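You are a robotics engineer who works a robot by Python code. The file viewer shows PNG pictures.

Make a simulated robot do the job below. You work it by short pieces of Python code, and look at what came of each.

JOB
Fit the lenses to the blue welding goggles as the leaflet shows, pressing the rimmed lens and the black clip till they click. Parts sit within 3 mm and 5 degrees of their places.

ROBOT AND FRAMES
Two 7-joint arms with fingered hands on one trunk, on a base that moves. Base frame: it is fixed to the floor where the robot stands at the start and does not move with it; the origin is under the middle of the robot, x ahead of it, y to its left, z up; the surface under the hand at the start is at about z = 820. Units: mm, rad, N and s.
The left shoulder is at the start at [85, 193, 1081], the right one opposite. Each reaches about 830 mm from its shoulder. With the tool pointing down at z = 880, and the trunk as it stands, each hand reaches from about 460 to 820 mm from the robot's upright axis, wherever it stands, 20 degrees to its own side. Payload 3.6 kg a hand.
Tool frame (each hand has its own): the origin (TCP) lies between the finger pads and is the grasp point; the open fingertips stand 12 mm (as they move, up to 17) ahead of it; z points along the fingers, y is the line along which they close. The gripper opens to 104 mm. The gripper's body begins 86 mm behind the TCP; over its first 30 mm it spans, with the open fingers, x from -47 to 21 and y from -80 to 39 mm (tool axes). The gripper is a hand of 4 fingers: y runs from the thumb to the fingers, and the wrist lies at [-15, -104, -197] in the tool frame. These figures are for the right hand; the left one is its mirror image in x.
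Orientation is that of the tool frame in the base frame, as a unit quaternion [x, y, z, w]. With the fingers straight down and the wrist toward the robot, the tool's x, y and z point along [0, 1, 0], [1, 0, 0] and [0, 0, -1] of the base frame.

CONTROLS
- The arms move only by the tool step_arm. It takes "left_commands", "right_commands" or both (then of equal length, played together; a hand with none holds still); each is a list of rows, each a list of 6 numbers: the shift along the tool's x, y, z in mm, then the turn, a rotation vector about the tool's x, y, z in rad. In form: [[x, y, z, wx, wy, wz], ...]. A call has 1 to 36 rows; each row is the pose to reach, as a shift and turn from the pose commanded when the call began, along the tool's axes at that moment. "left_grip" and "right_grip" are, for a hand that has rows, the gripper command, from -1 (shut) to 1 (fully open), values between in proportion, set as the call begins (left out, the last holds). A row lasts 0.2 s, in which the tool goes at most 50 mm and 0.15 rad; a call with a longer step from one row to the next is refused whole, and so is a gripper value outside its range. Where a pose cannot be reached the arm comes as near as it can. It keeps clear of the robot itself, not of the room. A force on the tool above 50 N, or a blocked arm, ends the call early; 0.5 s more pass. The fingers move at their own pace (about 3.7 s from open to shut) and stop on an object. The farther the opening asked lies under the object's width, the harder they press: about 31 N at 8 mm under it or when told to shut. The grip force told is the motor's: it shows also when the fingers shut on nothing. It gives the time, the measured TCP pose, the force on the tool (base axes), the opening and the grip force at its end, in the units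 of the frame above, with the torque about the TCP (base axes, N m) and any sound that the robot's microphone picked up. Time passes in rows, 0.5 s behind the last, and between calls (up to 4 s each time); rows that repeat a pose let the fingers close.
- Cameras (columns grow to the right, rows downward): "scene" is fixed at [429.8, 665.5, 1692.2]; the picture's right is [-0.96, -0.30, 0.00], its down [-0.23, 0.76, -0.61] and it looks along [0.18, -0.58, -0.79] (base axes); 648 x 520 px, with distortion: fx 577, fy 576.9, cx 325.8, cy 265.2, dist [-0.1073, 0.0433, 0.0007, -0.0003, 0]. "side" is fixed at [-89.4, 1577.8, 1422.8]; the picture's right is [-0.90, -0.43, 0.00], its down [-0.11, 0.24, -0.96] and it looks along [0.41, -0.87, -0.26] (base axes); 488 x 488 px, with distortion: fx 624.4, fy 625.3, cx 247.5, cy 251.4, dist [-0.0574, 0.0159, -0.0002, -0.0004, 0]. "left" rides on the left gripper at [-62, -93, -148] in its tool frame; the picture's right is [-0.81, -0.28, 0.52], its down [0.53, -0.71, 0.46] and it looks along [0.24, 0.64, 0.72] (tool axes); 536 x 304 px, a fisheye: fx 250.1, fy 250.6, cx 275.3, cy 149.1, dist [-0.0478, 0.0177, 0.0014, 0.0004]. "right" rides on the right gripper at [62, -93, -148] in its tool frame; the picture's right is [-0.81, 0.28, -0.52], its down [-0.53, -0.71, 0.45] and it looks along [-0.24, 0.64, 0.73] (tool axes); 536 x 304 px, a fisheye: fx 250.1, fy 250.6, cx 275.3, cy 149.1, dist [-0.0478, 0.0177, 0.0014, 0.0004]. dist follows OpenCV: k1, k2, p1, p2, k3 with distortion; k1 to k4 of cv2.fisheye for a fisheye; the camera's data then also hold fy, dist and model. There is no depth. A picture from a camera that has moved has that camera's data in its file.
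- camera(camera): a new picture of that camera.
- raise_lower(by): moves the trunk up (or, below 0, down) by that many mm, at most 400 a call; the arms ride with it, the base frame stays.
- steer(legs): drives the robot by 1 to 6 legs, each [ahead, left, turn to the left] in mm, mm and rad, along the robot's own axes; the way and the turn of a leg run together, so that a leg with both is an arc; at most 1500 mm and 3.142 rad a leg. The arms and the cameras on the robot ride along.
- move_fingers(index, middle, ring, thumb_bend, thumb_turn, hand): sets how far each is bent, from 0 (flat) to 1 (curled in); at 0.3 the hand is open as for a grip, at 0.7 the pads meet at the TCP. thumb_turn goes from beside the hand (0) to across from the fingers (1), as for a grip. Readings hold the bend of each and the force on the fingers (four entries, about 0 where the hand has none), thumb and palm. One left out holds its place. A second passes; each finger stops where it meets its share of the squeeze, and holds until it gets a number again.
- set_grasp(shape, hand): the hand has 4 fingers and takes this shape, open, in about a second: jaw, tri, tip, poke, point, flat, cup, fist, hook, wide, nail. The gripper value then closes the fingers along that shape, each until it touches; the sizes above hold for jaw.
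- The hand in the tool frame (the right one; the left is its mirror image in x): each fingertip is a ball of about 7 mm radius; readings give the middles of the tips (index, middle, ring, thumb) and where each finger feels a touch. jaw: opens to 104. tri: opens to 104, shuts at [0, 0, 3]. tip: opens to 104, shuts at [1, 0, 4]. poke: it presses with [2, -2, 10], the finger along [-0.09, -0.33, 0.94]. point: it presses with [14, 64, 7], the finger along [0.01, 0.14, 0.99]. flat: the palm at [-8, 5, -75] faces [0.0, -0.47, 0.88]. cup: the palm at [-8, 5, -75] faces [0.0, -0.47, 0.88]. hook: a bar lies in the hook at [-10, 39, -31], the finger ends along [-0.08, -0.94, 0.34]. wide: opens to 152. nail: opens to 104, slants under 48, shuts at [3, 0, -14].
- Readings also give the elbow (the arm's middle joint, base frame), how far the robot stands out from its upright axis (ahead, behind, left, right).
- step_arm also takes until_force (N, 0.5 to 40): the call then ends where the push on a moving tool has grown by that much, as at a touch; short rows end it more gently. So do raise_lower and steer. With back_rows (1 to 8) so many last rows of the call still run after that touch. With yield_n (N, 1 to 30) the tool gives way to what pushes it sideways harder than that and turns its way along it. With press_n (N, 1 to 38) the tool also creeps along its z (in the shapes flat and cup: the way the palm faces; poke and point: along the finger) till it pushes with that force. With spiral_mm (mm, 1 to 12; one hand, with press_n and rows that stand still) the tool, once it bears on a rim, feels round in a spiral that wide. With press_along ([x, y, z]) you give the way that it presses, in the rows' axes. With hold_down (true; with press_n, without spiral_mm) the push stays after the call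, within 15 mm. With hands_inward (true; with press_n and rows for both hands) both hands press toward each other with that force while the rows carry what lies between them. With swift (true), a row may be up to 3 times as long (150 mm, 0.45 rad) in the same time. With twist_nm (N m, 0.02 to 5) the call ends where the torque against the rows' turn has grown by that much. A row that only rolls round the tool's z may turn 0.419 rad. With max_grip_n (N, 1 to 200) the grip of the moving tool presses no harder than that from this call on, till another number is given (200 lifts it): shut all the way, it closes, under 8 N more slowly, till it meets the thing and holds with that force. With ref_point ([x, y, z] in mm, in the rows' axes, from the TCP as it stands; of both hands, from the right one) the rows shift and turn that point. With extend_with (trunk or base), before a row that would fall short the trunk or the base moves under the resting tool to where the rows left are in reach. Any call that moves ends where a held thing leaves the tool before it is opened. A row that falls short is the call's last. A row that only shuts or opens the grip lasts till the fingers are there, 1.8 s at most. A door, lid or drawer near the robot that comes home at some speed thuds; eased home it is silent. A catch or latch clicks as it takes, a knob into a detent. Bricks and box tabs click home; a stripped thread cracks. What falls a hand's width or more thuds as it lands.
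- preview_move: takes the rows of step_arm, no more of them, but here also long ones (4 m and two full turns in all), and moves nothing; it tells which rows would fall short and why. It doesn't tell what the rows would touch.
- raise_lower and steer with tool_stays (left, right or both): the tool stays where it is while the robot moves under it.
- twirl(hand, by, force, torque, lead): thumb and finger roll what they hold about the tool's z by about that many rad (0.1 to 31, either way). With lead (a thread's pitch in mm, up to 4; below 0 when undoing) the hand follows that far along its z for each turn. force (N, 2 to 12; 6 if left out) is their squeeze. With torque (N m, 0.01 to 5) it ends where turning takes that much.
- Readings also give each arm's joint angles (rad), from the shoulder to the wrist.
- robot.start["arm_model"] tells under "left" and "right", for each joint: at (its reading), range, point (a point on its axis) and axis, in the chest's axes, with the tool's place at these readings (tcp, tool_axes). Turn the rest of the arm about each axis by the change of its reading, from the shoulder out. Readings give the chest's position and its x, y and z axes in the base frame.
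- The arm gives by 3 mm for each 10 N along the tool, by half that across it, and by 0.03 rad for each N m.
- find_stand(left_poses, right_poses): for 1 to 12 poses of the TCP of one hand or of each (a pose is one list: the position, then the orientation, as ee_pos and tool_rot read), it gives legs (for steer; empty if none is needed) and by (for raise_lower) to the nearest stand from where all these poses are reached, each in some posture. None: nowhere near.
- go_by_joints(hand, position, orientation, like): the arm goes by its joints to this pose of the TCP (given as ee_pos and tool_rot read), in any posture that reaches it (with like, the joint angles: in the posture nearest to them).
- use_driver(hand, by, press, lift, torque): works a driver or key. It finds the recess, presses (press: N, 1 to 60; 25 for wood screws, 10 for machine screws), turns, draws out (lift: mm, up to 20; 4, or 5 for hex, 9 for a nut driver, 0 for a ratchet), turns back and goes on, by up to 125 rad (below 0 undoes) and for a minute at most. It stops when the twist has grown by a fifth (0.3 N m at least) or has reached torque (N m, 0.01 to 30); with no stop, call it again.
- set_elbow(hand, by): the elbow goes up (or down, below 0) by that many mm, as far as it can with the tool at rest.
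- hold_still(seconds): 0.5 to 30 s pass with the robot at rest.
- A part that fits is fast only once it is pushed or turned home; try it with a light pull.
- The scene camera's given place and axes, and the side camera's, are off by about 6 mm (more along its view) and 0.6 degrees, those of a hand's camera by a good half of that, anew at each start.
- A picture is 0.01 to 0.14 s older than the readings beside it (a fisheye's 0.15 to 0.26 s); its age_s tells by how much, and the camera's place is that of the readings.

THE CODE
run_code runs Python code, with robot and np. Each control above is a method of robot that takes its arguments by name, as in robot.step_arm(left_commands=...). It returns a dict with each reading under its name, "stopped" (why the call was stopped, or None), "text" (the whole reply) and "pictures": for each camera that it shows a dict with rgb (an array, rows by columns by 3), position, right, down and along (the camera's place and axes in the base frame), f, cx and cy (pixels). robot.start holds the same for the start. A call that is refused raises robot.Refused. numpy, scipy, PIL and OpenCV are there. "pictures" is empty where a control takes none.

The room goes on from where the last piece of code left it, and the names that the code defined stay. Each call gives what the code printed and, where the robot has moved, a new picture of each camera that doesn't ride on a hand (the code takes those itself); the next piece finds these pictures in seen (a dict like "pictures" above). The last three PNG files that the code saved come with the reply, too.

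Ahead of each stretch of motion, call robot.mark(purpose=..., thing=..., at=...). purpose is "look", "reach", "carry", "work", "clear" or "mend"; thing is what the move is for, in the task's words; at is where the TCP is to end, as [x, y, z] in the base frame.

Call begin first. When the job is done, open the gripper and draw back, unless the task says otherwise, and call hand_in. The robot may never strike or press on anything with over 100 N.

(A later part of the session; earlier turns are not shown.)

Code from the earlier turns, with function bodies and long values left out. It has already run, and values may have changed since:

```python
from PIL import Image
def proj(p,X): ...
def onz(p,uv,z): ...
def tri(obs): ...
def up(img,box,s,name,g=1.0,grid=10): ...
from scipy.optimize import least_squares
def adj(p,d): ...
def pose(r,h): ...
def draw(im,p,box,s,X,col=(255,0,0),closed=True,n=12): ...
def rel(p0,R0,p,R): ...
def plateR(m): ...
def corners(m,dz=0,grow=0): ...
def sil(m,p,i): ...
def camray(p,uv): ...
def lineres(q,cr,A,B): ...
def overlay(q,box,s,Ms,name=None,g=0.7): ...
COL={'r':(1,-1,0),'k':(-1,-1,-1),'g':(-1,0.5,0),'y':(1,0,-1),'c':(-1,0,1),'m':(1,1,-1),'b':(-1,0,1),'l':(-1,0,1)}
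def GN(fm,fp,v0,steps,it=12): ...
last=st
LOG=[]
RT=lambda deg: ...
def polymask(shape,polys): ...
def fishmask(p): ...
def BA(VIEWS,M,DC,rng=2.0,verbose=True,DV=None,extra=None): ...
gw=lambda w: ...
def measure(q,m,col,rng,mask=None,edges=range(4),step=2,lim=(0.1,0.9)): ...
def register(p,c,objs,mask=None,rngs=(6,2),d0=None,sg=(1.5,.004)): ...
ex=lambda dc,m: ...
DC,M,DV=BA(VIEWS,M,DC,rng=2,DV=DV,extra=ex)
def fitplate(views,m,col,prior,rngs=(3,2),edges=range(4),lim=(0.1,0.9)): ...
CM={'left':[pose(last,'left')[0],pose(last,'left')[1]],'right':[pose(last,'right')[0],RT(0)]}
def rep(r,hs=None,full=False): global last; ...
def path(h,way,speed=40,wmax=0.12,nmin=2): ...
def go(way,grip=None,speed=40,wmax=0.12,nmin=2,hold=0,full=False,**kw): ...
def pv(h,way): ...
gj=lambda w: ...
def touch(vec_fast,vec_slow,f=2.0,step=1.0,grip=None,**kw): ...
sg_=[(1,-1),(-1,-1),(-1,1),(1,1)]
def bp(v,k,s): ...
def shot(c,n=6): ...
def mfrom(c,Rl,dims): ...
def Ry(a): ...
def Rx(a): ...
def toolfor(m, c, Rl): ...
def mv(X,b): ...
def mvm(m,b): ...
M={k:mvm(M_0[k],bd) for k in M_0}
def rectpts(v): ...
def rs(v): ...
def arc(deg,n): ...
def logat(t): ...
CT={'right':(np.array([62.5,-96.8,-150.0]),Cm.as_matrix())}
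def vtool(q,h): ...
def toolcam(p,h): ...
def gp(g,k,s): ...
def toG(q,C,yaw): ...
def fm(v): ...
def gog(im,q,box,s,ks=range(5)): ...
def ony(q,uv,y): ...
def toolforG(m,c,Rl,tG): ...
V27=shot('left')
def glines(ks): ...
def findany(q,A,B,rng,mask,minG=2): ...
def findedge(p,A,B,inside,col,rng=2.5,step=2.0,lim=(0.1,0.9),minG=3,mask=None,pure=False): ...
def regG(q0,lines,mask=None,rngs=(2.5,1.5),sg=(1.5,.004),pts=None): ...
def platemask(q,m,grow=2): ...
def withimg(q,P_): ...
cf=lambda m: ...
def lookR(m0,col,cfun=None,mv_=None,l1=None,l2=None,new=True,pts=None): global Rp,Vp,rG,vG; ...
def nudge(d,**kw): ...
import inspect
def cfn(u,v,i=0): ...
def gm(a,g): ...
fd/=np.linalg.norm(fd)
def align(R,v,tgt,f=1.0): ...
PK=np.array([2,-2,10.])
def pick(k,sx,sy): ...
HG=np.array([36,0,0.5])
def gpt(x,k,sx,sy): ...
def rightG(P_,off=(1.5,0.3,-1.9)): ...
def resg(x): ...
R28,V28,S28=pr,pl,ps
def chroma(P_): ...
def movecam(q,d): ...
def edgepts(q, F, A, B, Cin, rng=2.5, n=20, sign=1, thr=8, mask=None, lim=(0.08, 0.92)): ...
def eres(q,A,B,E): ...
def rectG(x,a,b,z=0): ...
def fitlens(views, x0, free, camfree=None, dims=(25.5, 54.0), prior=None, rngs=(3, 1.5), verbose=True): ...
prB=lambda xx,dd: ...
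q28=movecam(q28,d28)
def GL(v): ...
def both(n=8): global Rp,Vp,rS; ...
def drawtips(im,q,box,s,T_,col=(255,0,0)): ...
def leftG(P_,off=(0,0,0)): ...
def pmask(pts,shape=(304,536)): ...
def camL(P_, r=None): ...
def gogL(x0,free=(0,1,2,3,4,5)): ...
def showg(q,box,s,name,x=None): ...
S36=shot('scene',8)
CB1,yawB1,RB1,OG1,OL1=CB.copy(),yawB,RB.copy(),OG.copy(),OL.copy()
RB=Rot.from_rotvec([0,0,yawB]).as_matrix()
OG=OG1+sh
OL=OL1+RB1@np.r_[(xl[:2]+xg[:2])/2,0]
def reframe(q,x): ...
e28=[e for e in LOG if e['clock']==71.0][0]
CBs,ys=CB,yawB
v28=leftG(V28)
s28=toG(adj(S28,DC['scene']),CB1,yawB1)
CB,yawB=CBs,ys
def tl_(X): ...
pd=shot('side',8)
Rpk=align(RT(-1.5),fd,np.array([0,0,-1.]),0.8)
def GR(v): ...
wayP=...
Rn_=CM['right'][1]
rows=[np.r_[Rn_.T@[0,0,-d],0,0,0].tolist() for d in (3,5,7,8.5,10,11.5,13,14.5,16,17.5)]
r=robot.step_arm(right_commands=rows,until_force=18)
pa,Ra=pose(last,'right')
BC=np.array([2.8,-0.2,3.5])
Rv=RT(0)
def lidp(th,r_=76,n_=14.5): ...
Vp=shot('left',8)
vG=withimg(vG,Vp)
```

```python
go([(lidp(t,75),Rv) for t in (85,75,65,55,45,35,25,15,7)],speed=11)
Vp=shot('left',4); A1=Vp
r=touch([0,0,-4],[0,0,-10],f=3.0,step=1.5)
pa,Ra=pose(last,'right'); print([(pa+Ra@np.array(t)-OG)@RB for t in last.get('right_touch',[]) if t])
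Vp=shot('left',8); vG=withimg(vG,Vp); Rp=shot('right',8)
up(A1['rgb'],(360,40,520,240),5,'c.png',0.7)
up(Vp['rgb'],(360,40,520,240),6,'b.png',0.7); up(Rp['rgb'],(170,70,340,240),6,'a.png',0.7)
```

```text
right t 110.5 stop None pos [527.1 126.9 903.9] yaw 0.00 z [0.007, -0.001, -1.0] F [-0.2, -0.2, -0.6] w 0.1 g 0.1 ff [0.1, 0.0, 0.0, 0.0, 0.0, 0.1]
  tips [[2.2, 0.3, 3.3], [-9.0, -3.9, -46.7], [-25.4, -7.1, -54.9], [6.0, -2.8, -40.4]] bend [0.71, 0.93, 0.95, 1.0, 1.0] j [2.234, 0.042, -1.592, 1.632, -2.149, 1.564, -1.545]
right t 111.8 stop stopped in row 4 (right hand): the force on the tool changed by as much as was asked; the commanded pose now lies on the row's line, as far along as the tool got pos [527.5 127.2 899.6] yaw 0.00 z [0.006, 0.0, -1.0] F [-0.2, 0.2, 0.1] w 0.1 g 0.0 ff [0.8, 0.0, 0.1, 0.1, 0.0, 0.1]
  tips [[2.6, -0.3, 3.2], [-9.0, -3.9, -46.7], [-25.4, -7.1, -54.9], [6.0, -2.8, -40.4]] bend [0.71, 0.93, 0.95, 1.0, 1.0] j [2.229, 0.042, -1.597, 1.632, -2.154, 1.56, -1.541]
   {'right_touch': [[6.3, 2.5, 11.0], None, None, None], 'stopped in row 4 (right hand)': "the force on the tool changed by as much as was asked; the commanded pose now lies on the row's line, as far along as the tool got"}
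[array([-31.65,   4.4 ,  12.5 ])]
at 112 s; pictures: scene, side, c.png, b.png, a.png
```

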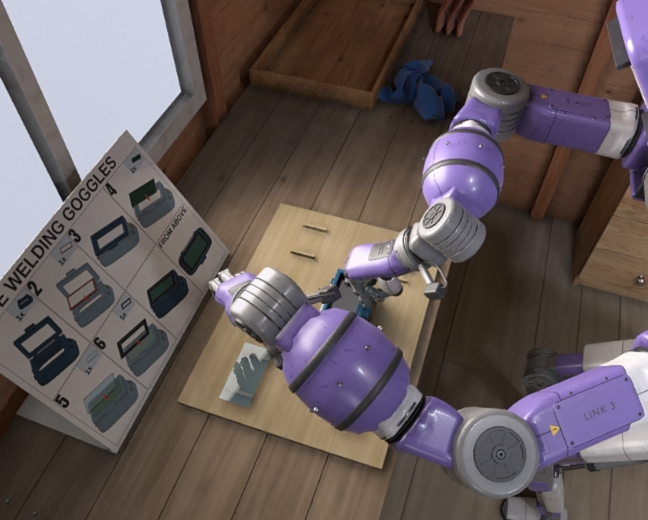

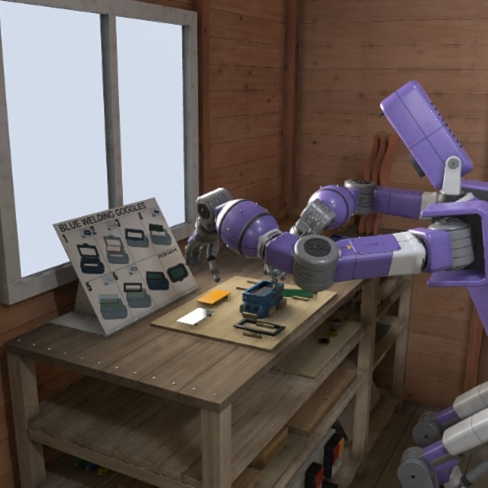

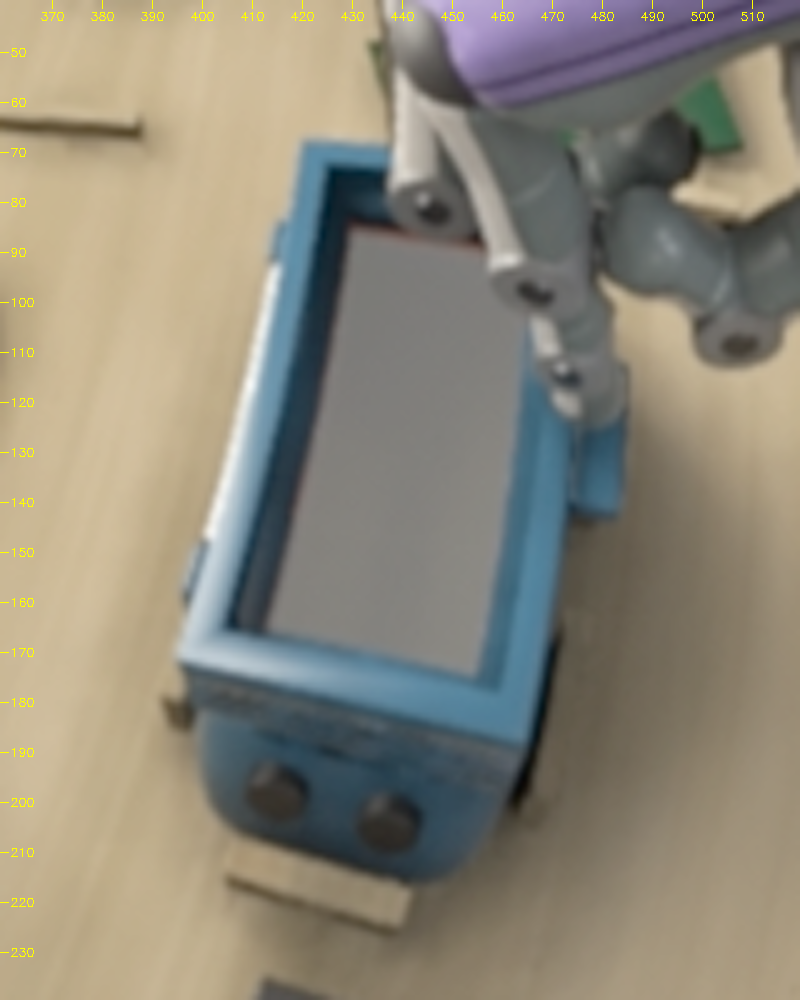

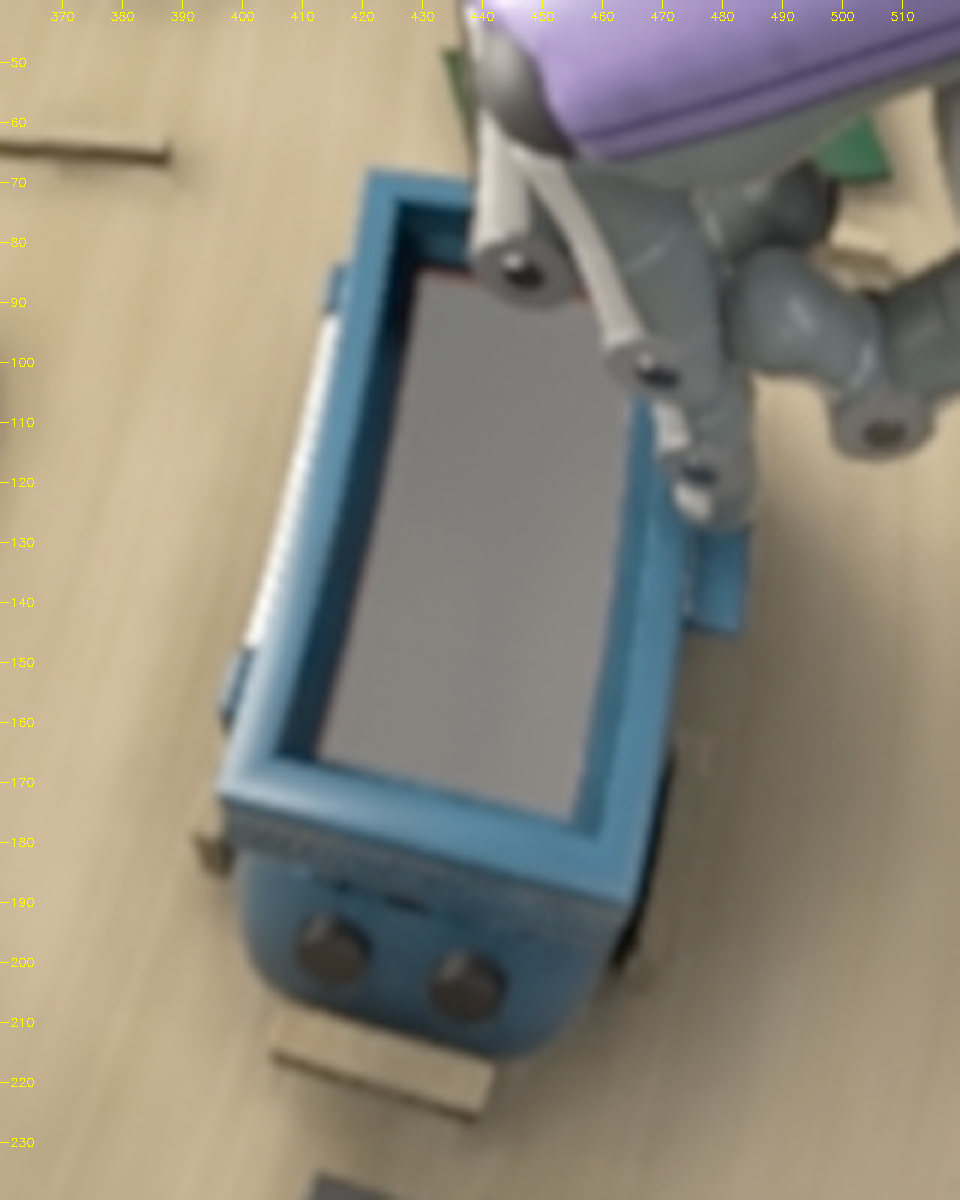

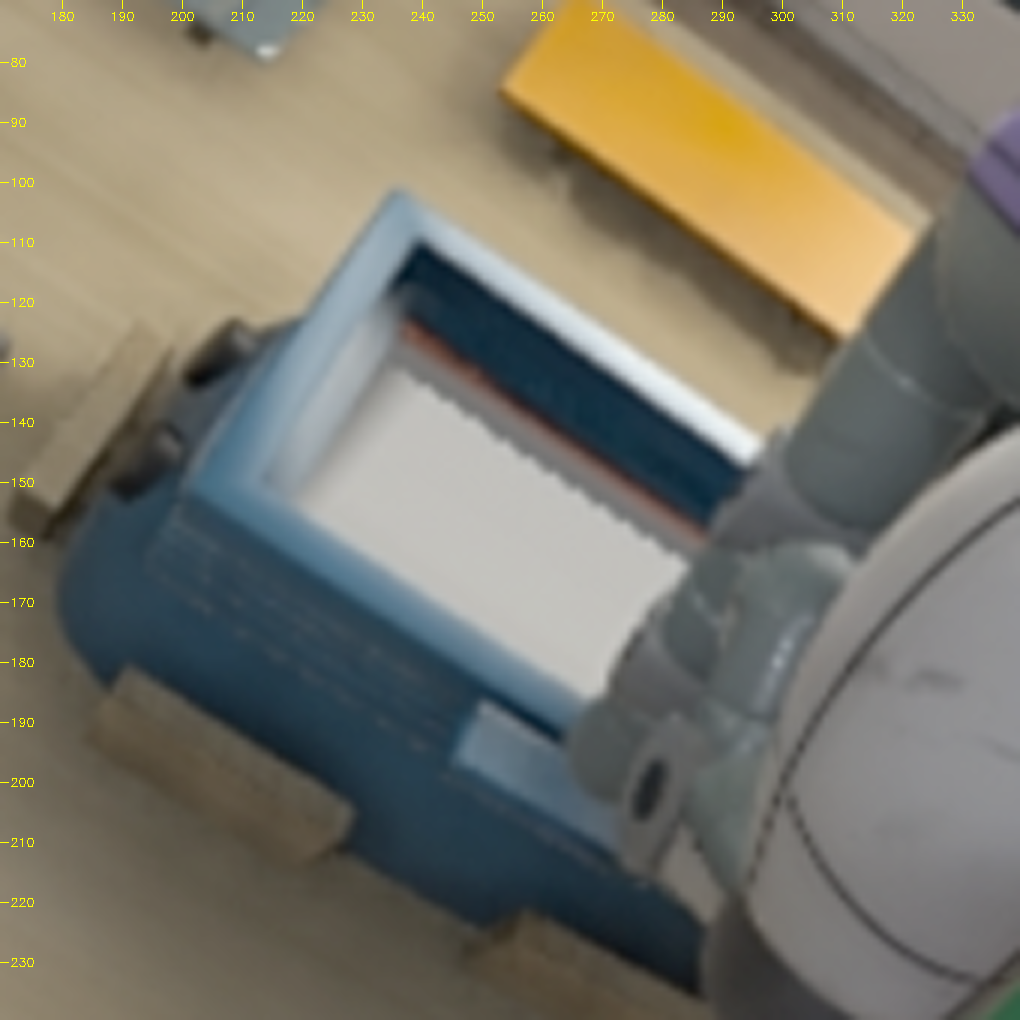

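```python
R37,V37=Rp,Vp; L37=last
print([j['range'] for j in robot.start['arm_model']['right']['joints']] if 'joints' in robot.start['arm_model']['right'] else robot.start['arm_model']['right'])
p0,R0=CM['right']
for pk,yw in [((690,-30,960),22),((690,-30,960),28),((690,-30,960),34)]:
    pk=np.array(pk,float); print(pk,yw, pk+RT(yw)@[62,-95,-149])
    pv('right',[(p0+[0,-5,30],R0),(np.array([600,50,960.]),RT(yw/2)),(pk,RT(yw))])
    q=dict(R37); Rc=RT(yw)@CT['right'][1].T; q['position']=pk+RT(yw)@CT['right'][0]; q['right'],q['down'],q['along']=Rc.T
    print(proj(q,np.array([[563,130,885],[526,-20,833],[475,-50,833],[475,0,833.],[515,262,833],[692,278,838]])))
```

```text
{'at': [2.35637, 0.42603, -1.00583, 1.78477, -1.9237, 1.9902, -1.97641], 'range': [[-1.15192, 2.96706], [-0.40143, 2.56563], [-2.56563, 2.56563], [0.03491, 2.51327], [-2.86234, 2.86234], [-2.00713, 2.00713], [-3.00197, 3.00197]], 'point': [[20.0, -124.6, 0.0], [20.0, -192.6, 0.0], [80.2, -231.3, 60.3], [217.0, -299.1, 219.2], [210.0, -228.8, 285.1], [158.0, -64.5, 378.0], [210.0, -64.5, 359.9]], 'axis': [[0.0, -1.0, 0.0], [0.7073, 0.0, -0.7069], [0.6437, -0.4133, 0.644], [-0.7538, -0.4875, 0.4405], [-0.2655, 0.8393, 0.4744], [-0.3034, 0.3944, -0.8674], [0.9439, 0.0, -0.3301]], 'slides': [False, False, False, False, False, False, False], 'tcp': [354.4, -49.5, 272.0], 'tool_axes': [[-0.0001, 1.0, -0.0002], [0.8317, 0.0002, 0.5552], [0.5552, -0.0001, -0.8317]]}
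[690. -30. 960.] 22 [ 578.69   -8.1  1109.  ]
every row is in reach
right fingertips at the last pose, as now bent (base frame): [[687.0, -28.0, 958.0], [689.0, -40.0, 1008.0], [692.0, -56.0, 1016.0], [684.0, -26.0, 1002.0]]
[[ 46.79 153.69]
 [111.31 309.26]
 [100.86 357.79]
 [ 66.56 320.32]
 [  0.45 110.22]
 [101.01  51.47]]
[690. -30. 960.] 28 [ 577.01  -19.86 1109.  ]
every row is in reach
right fingertips at the last pose, as now bent (base frame): [[687.0, -28.0, 958.0], [690.0, -40.0, 1008.0], [695.0, -56.0, 1016.0], [684.0, -26.0, 1002.0]]
[[ 56.46 135.42]
 [101.35 295.19]
 [ 84.34 341.92]
 [ 55.36 300.18]
 [ 16.8   91.41]
 [119.19  46.04]]
[690. -30. 960.] 34 [ 576.57  -31.72 1109.  ]
every row is in reach
right fingertips at the last pose, as now bent (base frame): [[687.0, -28.0, 958.0], [691.0, -40.0, 1008.0], [697.0, -55.0, 1016.0], [683.0, -27.0, 1002.0]]
[[ 67.81 119.31]
 [ 93.25 280.05]
 [ 70.03 323.89]
 [ 47.05 278.97]
 [ 34.33  75.5 ]
 [137.31  42.56]]
at 112 s; pictures: scene, side
```

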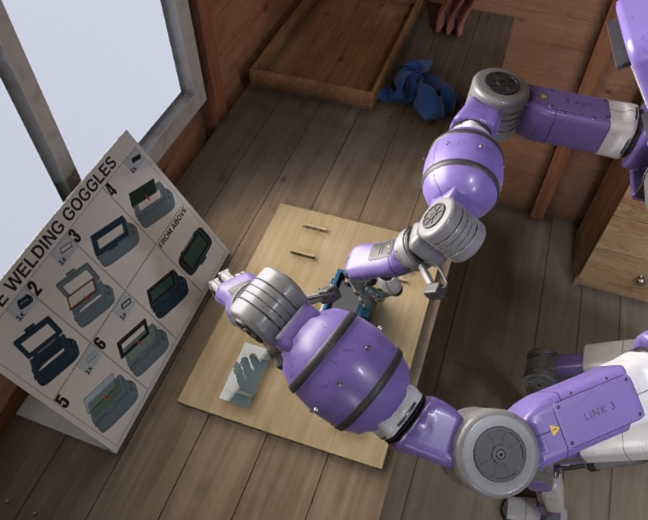

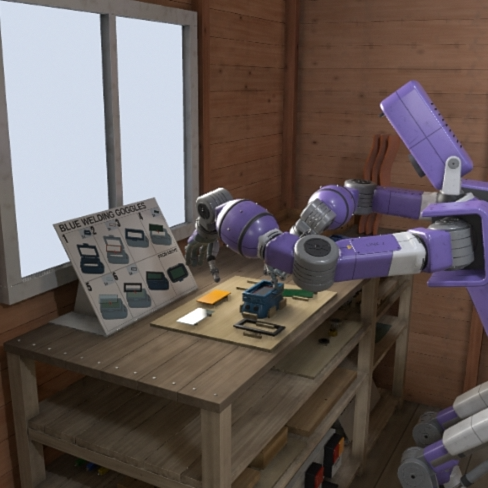

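```python
pk=np.array([677,-60,958.]); Rk=RT(33)
robot.mark(purpose="clear",thing="flip frame of the goggles",at=pk.tolist())
go([(p0+[0,-5,28],R0),(np.array([595,35,958.]),RT(17)),(pk,Rk)],speed=36,hold=2)
Rp=shot('right',10); Vp=shot('left',10); S38=shot('scene',8); R38,V38,L38=Rp,Vp,last
robot.mark(purpose="reach",thing="green lens",at=[526,-20,826])
H='left'
r=robot.set_grasp(shape='nail',hand='left'); rep(r)
up(Vp['rgb'],(380,30,525,230),6,'b.png',0.7); up(Rp['rgb'],(25,50,175,304),5,'a.png',0.7); up(S38['rgb'],(300,230,430,330),9,'c.png',0.7)
```

```text
right t 114.6 stop None pos [677.1 -59.6 957.7] yaw 33.28 z [0.005, 0.004, -1.0] F [-0.3, 0.2, 0.1] w 0.1 g 0.1 ff [0.0, 0.0, 0.0, 0.0, 0.0, 0.1]
  tips [[2.2, -0.1, 3.5], [-9.0, -3.9, -46.7], [-25.4, -7.1, -54.9], [6.0, -2.8, -40.4]] bend [0.71, 0.93, 0.95, 1.0, 1.0] j [2.208, 0.469, -1.407, 1.248, -1.721, 1.124, -2.923]
   {'left_mean force': [0.02, -0.28, -0.11], 'right_mean force': [-0.05, 0.37, 0.26]}
left t 115.5 stop None pos [666.3 249.6 946.1] yaw -42.10 z [0.0, 0.009, -1.0] F [0.3, 0.6, -0.5] w 91.2 g 0.1 ff [0.1, 0.0, 0.0, 0.0, 0.1, 0.0]
  tips [[0.5, 57.9, 2.2], [9.0, -3.4, -42.1], [25.2, -7.5, -52.4], [-1.7, -59.2, 1.1]] bend [0.31, 0.9, 0.93, 0.36, 0.97] j [1.991, 0.749, -1.021, 1.147, 1.515, -1.319, -0.412]
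at 116 s; pictures: scene, side, b.png, a.png, c.png
```

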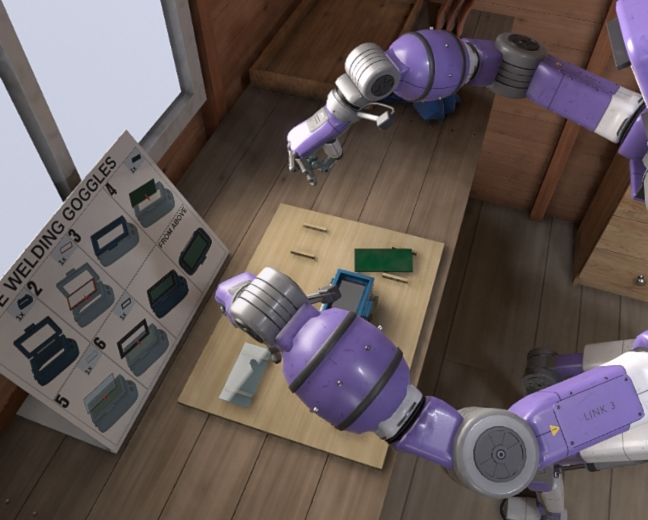

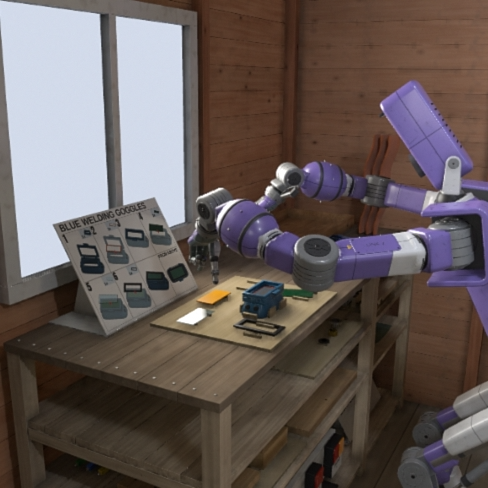

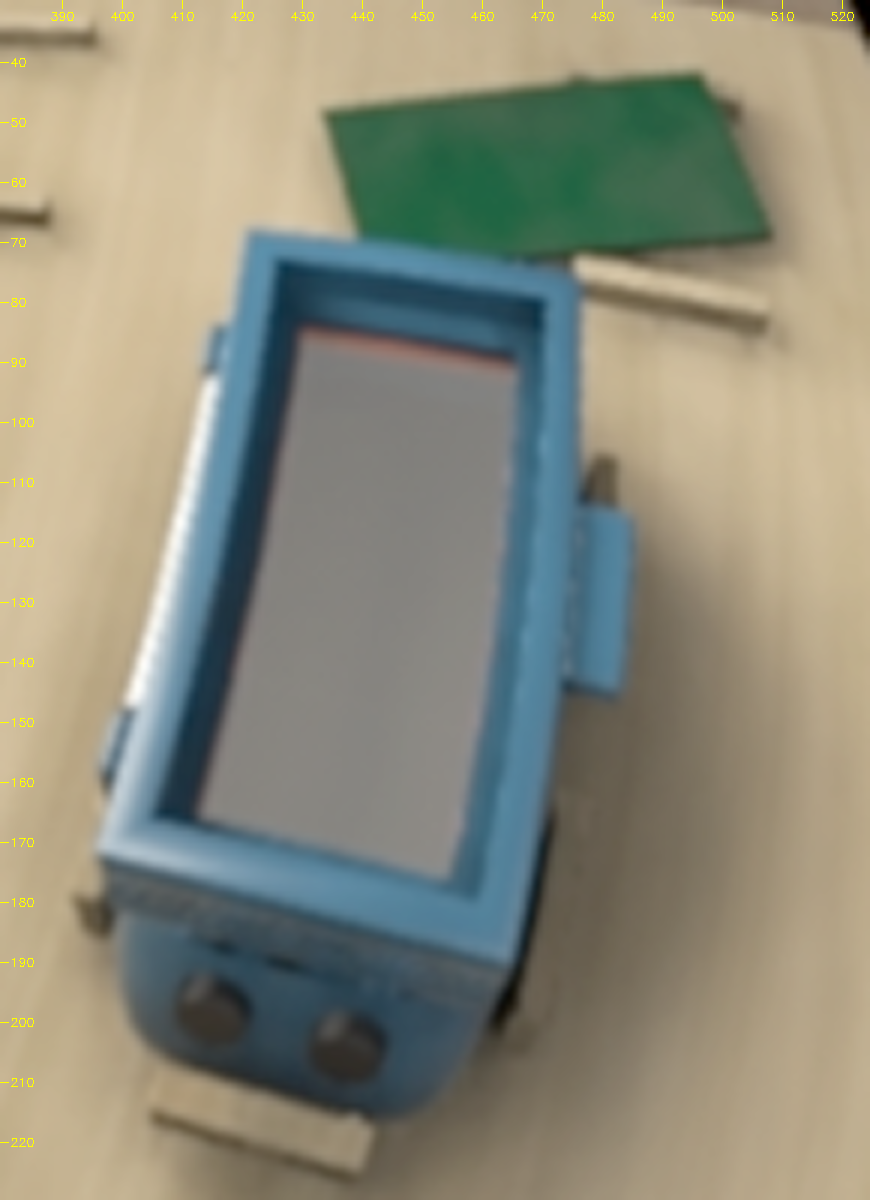

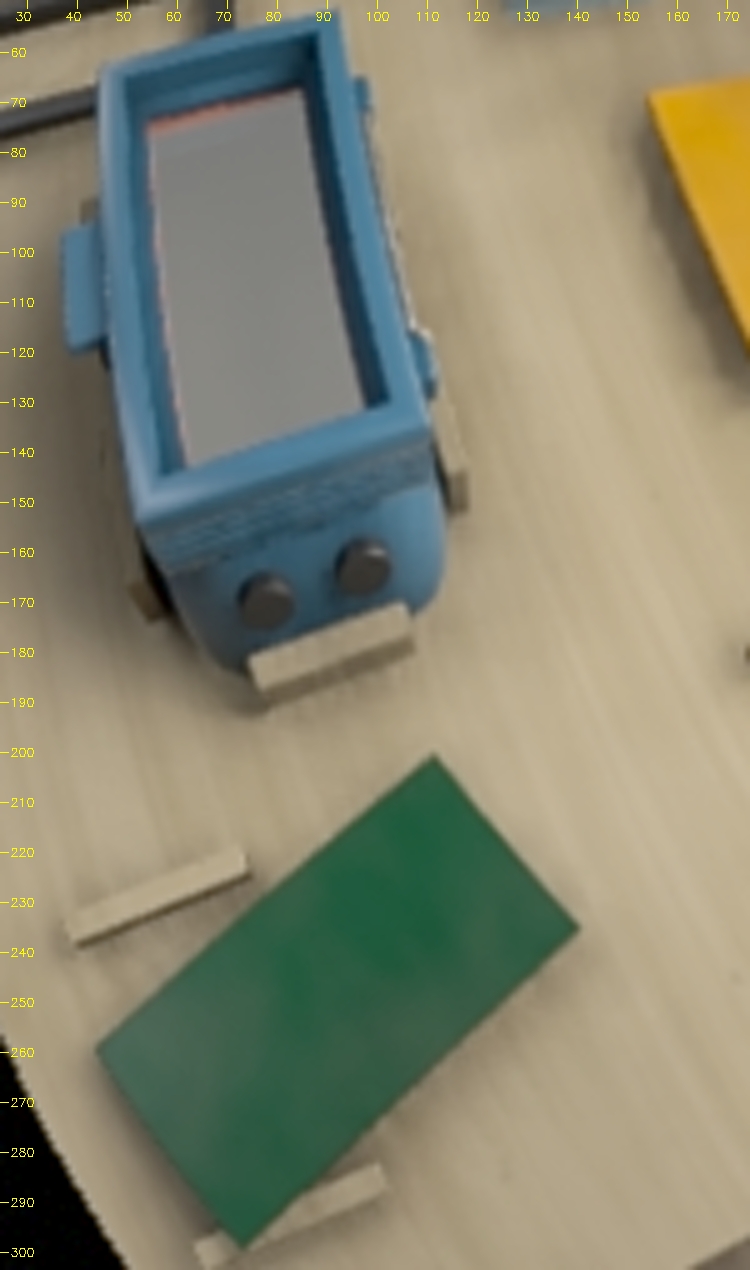

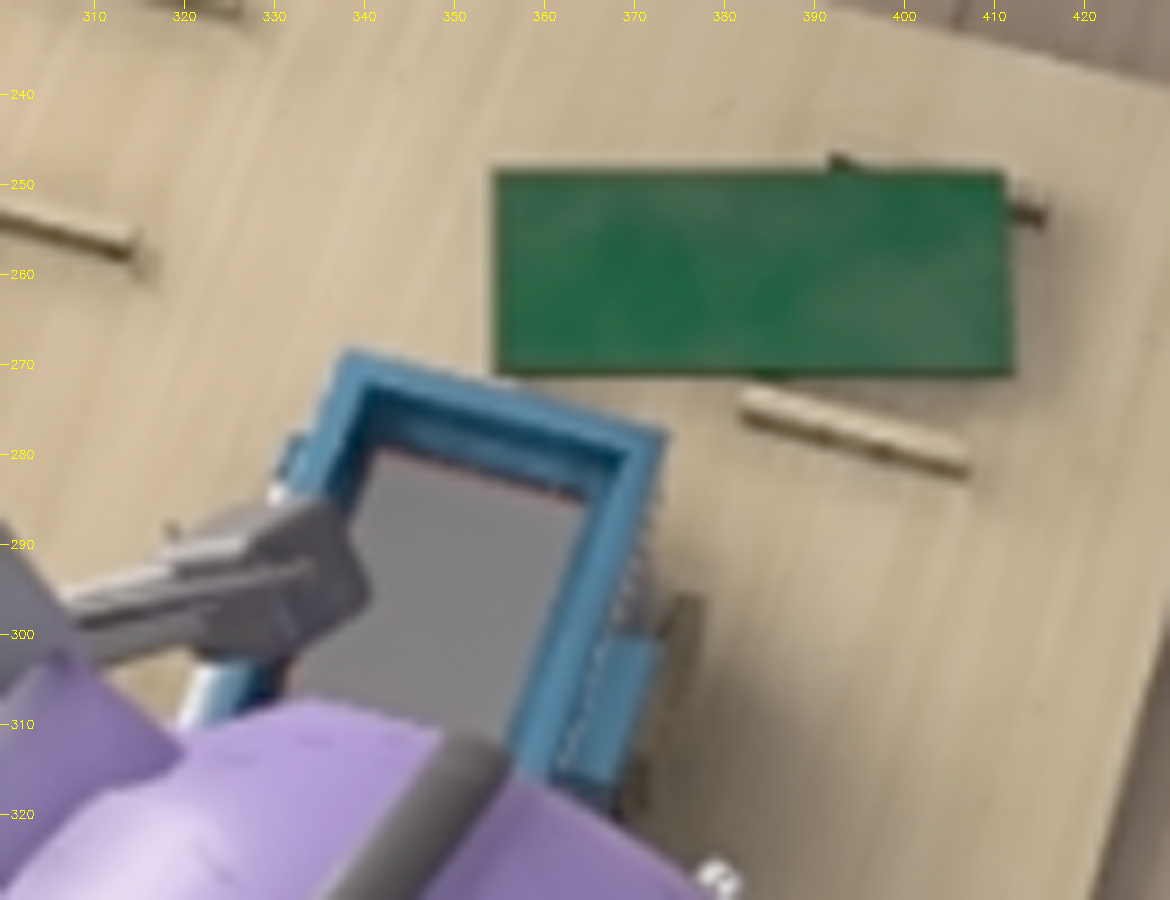

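```python
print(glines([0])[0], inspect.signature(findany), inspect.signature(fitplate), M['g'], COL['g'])
ZL=12.4
def rl(a,b,z,cx=0,cy=0):
    C_=np.array([[cx+a*sx,cy+b*sy,z] for sx,sy in sg_],float); return [(C_[j],C_[(j+1)%4]) for j in range(4)]
def sceneG(P_): return toG(adj(P_,DC['scene']),CB,yawB)
def camR(P_,r=None):
    pa,Ra=pose(r or last,'right'); q=rightG(P_); q['position']=(pa+Ra@CT['right'][0]-OG)@RB; return q
VW={'V38':withimg(vG,V38),'R38':camR(R38,L38),'R37':camR(R37,L37),'S38':sceneG(S38)}
# corners: (kind,sx,sy) -> pixel
OB={'V38':[(('o',1,-1),(421,68)),(('o',-1,-1),(476.3,75.8)),(('o',-1,1),(465.5,190.3)),(('o',1,1),(396,172.3)),(('p',1,-1),(425.7,73.2)),(('p',-1,-1),(470.5,80)),(('p',-1,1),(459.7,179.7)),(('p',1,1),(405,165.7))],
'R38':[(('o',1,-1),(110.5,135.3)),(('o',-1,-1),(52.3,154.3)),(('o',-1,1),(44.5,62.5)),(('o',1,1),(92,51)),(('p',1,-1),(102.3,130)),(('p',-1,-1),(56.5,145)),(('p',-1,1),(49.5,65.5)),(('p',1,1),(88,56))],
'R37':[(('o',1,1),(235.5,100.5)),(('o',-1,1),(201,151)),(('p',1,1),(239.3,109.5)),(('p',-1,1),(213,149.5))],
'S38':[(('o',1,-1),(337.7,268.3)),(('o',-1,-1),(373.5,277.3)),(('p',1,-1),(340.3,272.5)),(('p',-1,-1),(368.8,280))]}
ks=list(VW)
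def rf(v):
    o=[]
    for i,k in enumerate(ks):
        d=v[6+6*i:12+6*i]; q=movecam(VW[k],d)
        for (kd,sx,sy),u in OB[k]:
            X_=np.array([32.2*sx,62.1*sy,ZL]) if kd=='o' else np.array([v[2]+v[0]*sx,v[3]+v[1]*sy,ZL])
            o.append((proj(q,X_)[0]-u)/0.35)
        o.append(d[:3]/2.5); o.append(d[3:]/0.003)
    return np.r_[np.concatenate(o),v[4:6]]
s=least_squares(rf,np.r_[26,54.4,np.zeros(28)],x_scale='jac'); print(s.x[:4],np.sqrt(np.mean(s.fun**2))); 
for i,k in enumerate(ks): d=s.x[6+6*i:12+6*i]; print(k,d[:3],np.degrees(d[3:])); VW[k]=movecam(VW[k],d)
print('ledge',ony(VW['V38'],(447,79.3),-54.4),ony(VW['R38'],(68,64),54.4))
def lidover(q,box,s,name,extra=(),g_=0.7):
    im=up(q['rgb'],box,s,None,g_)
    for a,b,z in((32.2,62.1,ZL),(26,54.5,ZL)): draw(im,q,box,s,rectG(np.zeros(6),a,b,z),(0,255,0))
    for X_,c in extra: draw(im,q,box,s,X_,c)
    if name: Image.fromarray(im).save(name)
    return im
lidover(VW['V38'],(385,55,495,200),8,'a.png'); lidover(VW['R38'],(30,40,125,165),8,'b.png')
for a,b,c in [((111,200.3),None,(354.5,270.3)),((140.5,235),(433.3,48),(354.2,248.3)),((73.3,299.7),(496.5,41.7),(411,248.5)),((43.5,259.5),(508.3,68.3),(412.3,270.5))]:
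    print(tri([(VW['R38'],a),(VW['S38'],c)]+([(VW['V38'],b)] if b else [])))
```

```text
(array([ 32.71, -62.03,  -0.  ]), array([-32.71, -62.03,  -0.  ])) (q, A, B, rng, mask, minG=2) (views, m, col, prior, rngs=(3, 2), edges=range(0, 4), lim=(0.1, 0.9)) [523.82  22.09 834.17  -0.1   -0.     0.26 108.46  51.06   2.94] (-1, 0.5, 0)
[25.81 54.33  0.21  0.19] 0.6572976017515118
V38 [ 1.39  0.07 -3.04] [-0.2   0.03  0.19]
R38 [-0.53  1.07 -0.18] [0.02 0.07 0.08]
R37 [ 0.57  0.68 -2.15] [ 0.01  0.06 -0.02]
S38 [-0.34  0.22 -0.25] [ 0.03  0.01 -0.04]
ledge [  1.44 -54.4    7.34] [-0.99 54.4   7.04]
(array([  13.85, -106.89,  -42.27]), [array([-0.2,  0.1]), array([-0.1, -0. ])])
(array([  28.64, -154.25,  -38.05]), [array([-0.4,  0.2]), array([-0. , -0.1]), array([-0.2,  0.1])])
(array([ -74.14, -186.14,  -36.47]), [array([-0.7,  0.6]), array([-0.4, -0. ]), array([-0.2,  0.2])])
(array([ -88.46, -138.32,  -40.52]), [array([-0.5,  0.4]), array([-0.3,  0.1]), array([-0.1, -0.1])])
at 116 s; pictures: a.png, b.png
```

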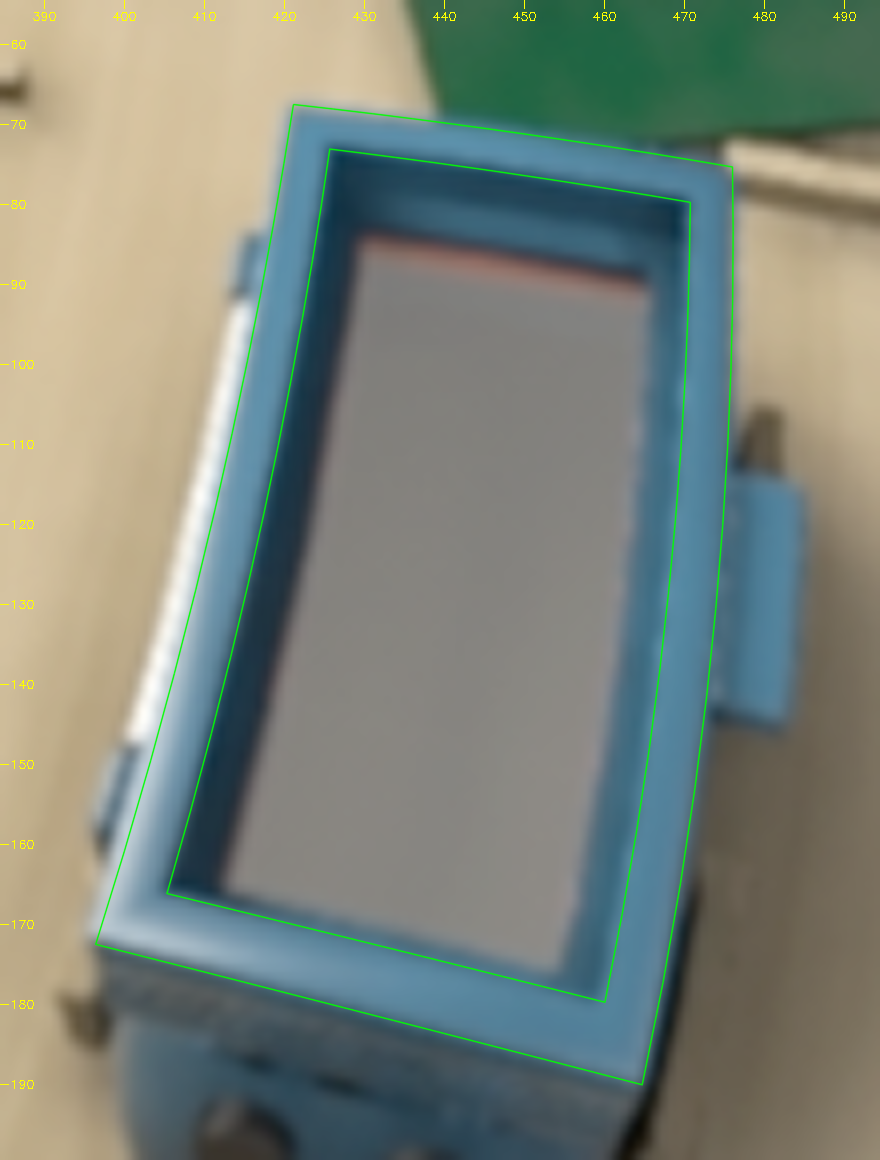

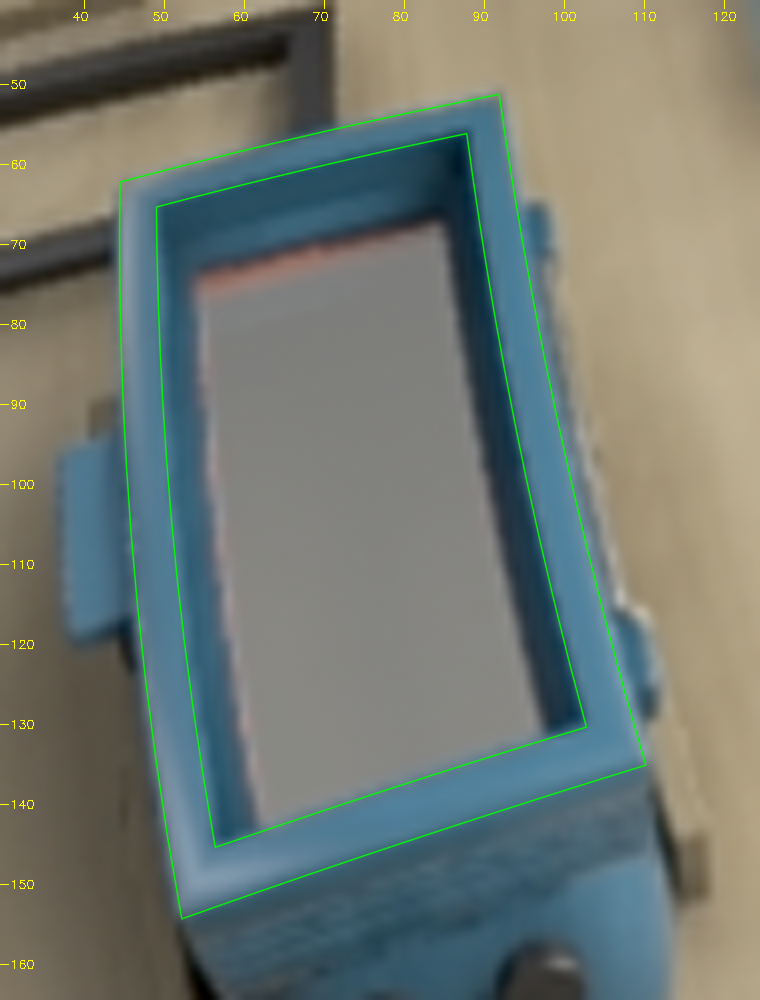

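```python
rS=VW['R38']; vG=VW['V38']; sS=VW['S38']
print('ledge',ony(vG,(447,82.2),-54.4),ony(rS,(68,66),54.4))
mg=np.array([-30,-146.4,-39.3,-0.085,0.01,np.radians(17.1),108,51,3.0])
mkg=pmask([(415,62),(480,70),(480,100),(415,100)])
mg=fitplate([(rS,None),(vG,mkg),(sS,None)],mg,COL['g'],lambda m:[0],rngs=(3,2,1.5)); print(corners(mg))
Rm=plateR(mg)
for a,b,c in [((73.3,218.7),(475,75),(381.7,274.3)),((75,223),(476,71.5),(383.5,271.7)),((37.5,234),(507.5,82),(407,280.5)),((39.7,238),(507.7,78.7),(408,278))]:
    X_,e_=tri([(rS,a),(vG,b),(sS,c)]); print(X_,Rm.T@(X_-mg[:3]),np.round(e_,1).tolist())
for a in [(100.5,281.5),(102.5,286.5),(63,299)]:
    X_=np.ravel(onz(rS,a,-39)); print(X_,Rm.T@(X_-mg[:3]))
overlay(rS,(25,185,150,304),8,[mg],'a.png'); overlay(vG,(425,30,520,95),11,[mg],'b.png')
up(V27['rgb'],(385,70,530,160),10,'c.png',0.7)
```

```text
ledge [  1.44 -54.4    2.7 ] [-1.26 54.4   3.76]
fit [ -29.69 -146.06  -39.54] [-6.69 -0.19 17.22] sd [0.06 0.04 0.08] [0.23 0.16 0.08] res 0.1973992632175549 [(0, 18), (1, 36), (2, 20), (3, 36), (0, 7), (1, 10), (2, 11), (3, 25), (0, 9), (1, 23), (2, 9), (3, 22)]
[[  29.43 -154.36  -38.37]
 [  14.34 -105.98  -44.1 ]
 [ -88.82 -137.76  -40.71]
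 [ -73.73 -186.13  -34.98]]
[ -36.28 -111.49  -38.79] [ 3.85 34.66  4.79] [[-0.4, 0.3], [0.3, 0.4], [-0.5, -0.3]]
[ -37.23 -116.94  -37.44] [ 1.3  29.62  5.5 ] [[-1.4, 1.0], [-0.1, 0.3], [-1.0, -0.2]]
[ -84.64 -112.04  -39.77] [-42.47  48.56   3.91] [[-0.3, 0.3], [-0.0, -0.3], [-0.3, 0.2]]
[ -84.55 -117.13  -38.97] [-43.91  43.61   4.11] [[-1.2, 0.9], [-0.5, -0.3], [-0.6, 0.3]]
[ -35.47 -180.3   -39.  ] [-15.61 -30.83  -3.44]
[ -36.11 -185.57  -39.  ] [-17.77 -35.65  -4.05]
[ -84.53 -181.33  -39.  ] [-62.78 -17.3   -3.4 ]
at 116 s; pictures: a.png, b.png, c.png
```

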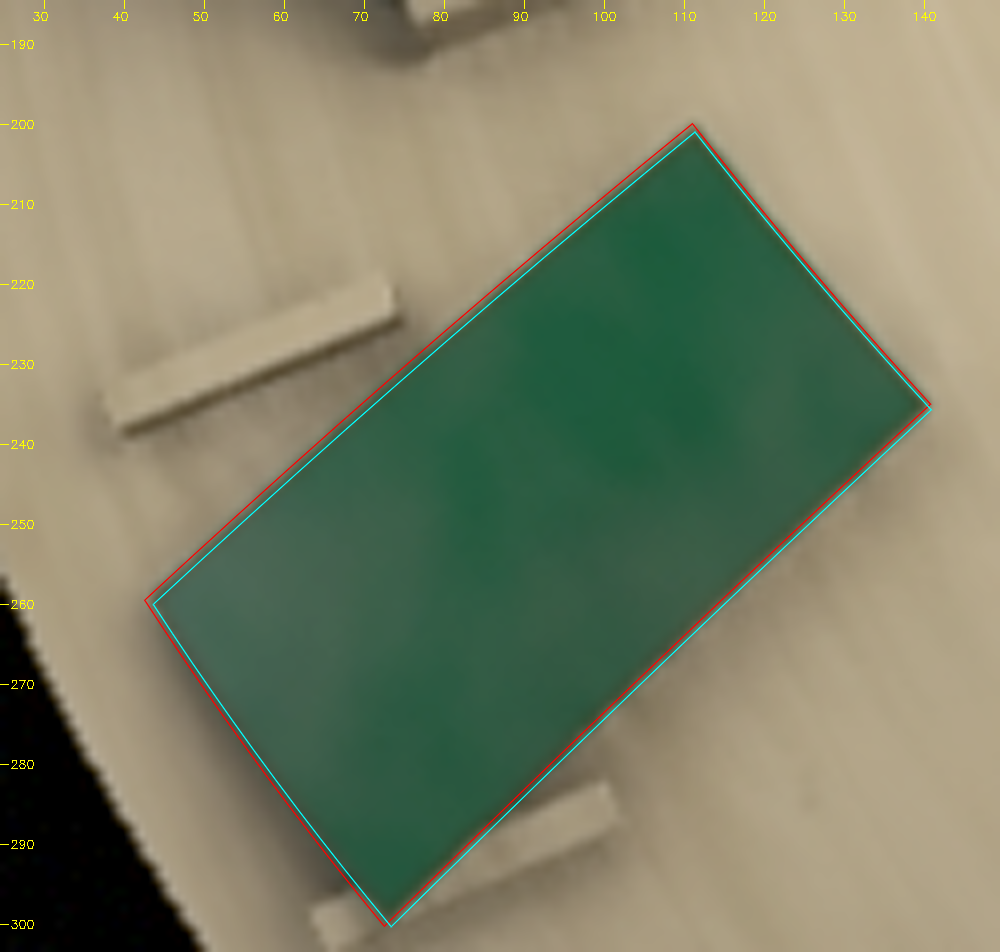

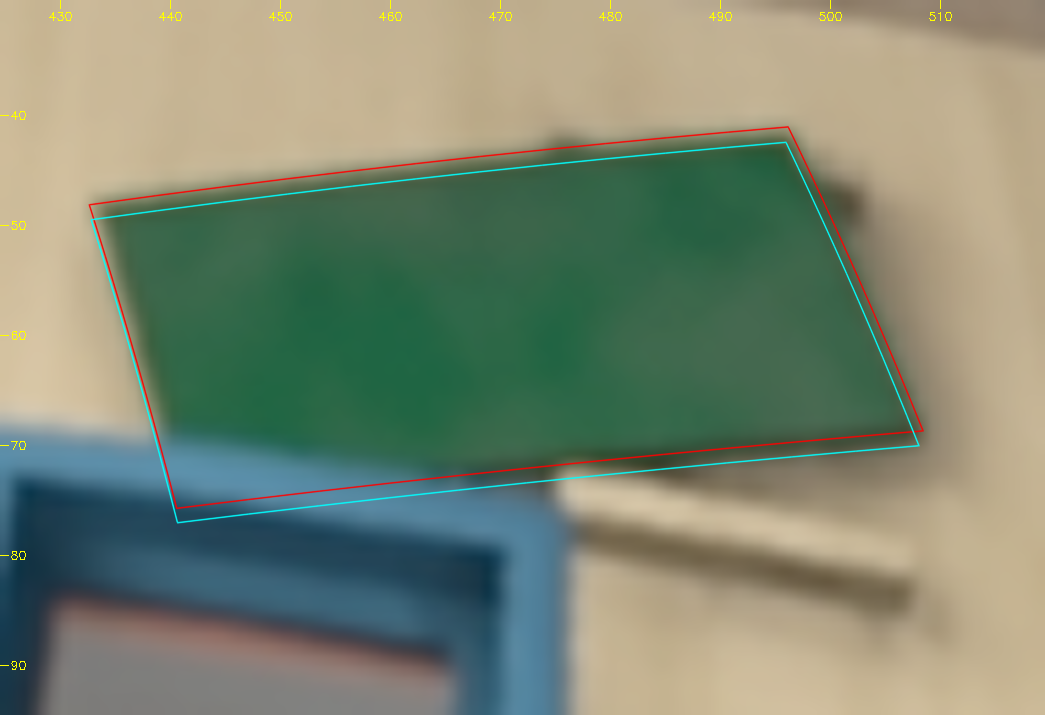

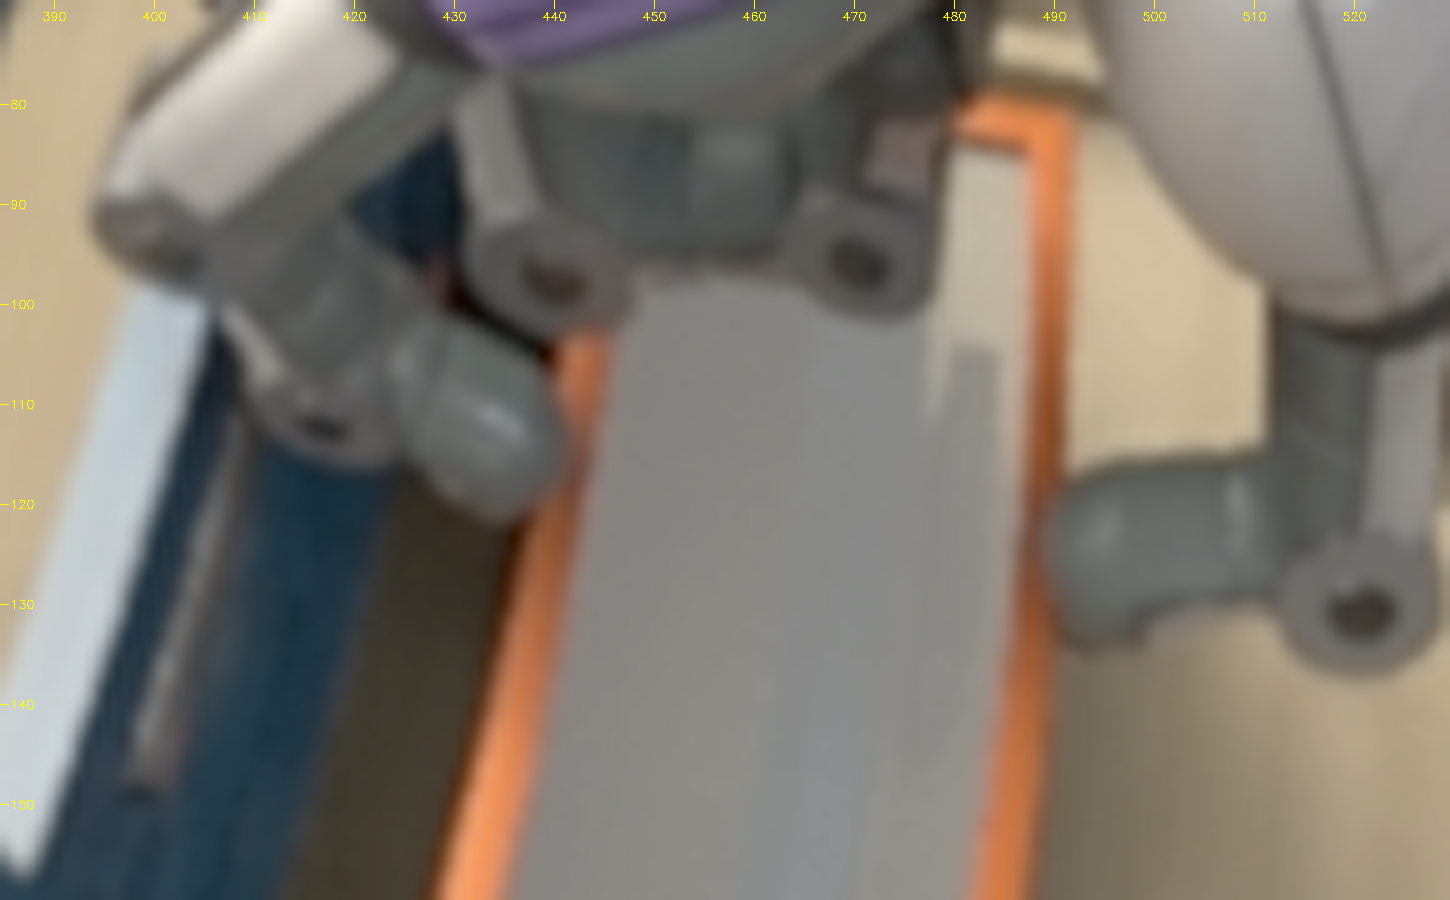

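```python
mg=fitplate([(rS,None),(vG,mkg),(sS,None)],mg,COL['g'],lambda m:[(m[3]+np.radians(5.75))/0.002,m[4]/0.002],rngs=(1.5,)); print(corners(mg))
OL[2]=874.8
Rq=RT(-82); IB=np.array([0,41.7,0.0])
def idx(v): return GL(v)-Rq@IB
wayA=[(np.array([570,130,945.]),RT(-62)),(idx([-95,-140,35]),Rq),(idx([-98,-146,-15]),Rq),(idx([-98,-146,-34]),Rq)]
def pinchpose(m,top=-9.3,cx=-1.3,cy=0.3,flip=False,up_=0):
    Rm=RB@plateR(m); R=np.c_[Rm[:,0],-Rm[:,1],-Rm[:,2]]
    if flip: R=R@np.diag([-1,-1,1.])
    return GL(m[:3])-R@[cx,cy,top]+[0,0,up_],R
m2=mg.copy(); m2[0]+=15.5
pv('left',wayA+[(idx([-77,-146,-37]),Rq),(idx([-77,-146,-15]),Rq),pinchpose(m2,up_=15),pinchpose(m2),pinchpose(m2,up_=70),(GL([0,0,30]),RT(-1.5))])
print(wayA[-1][0],pinchpose(m2))
```

```text
fit [ -29.68 -146.14  -39.44] [-5.84 -0.08 17.11] sd [0.05 0.04 0.07] [0.1  0.09 0.09] res 0.2006477478056422 [(0, 18), (1, 36), (2, 20), (3, 36), (0, 7), (1, 10), (2, 11), (3, 25), (0, 9), (1, 23), (2, 9), (3, 22)]
[[  29.43 -154.58  -38.49]
 [  14.43 -106.09  -43.47]
 [ -88.8  -137.7   -40.38]
 [ -73.8  -186.19  -35.4 ]]
every row is in reach
left fingertips at the last pose, as now bent (base frame): [[622.0, 127.0, 902.0], [560.0, 137.0, 951.0], [558.0, 153.0, 959.0], [504.0, 130.0, 903.0]]
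[456.77  26.16 840.8 ] (array([547.51, -17.83, 826.05]), array([[ 0.96,  0.27, -0.  ],
       [ 0.27, -0.96, -0.1 ],
       [-0.03,  0.1 , -0.99]]))
at 118 s; pictures: scene, side
```

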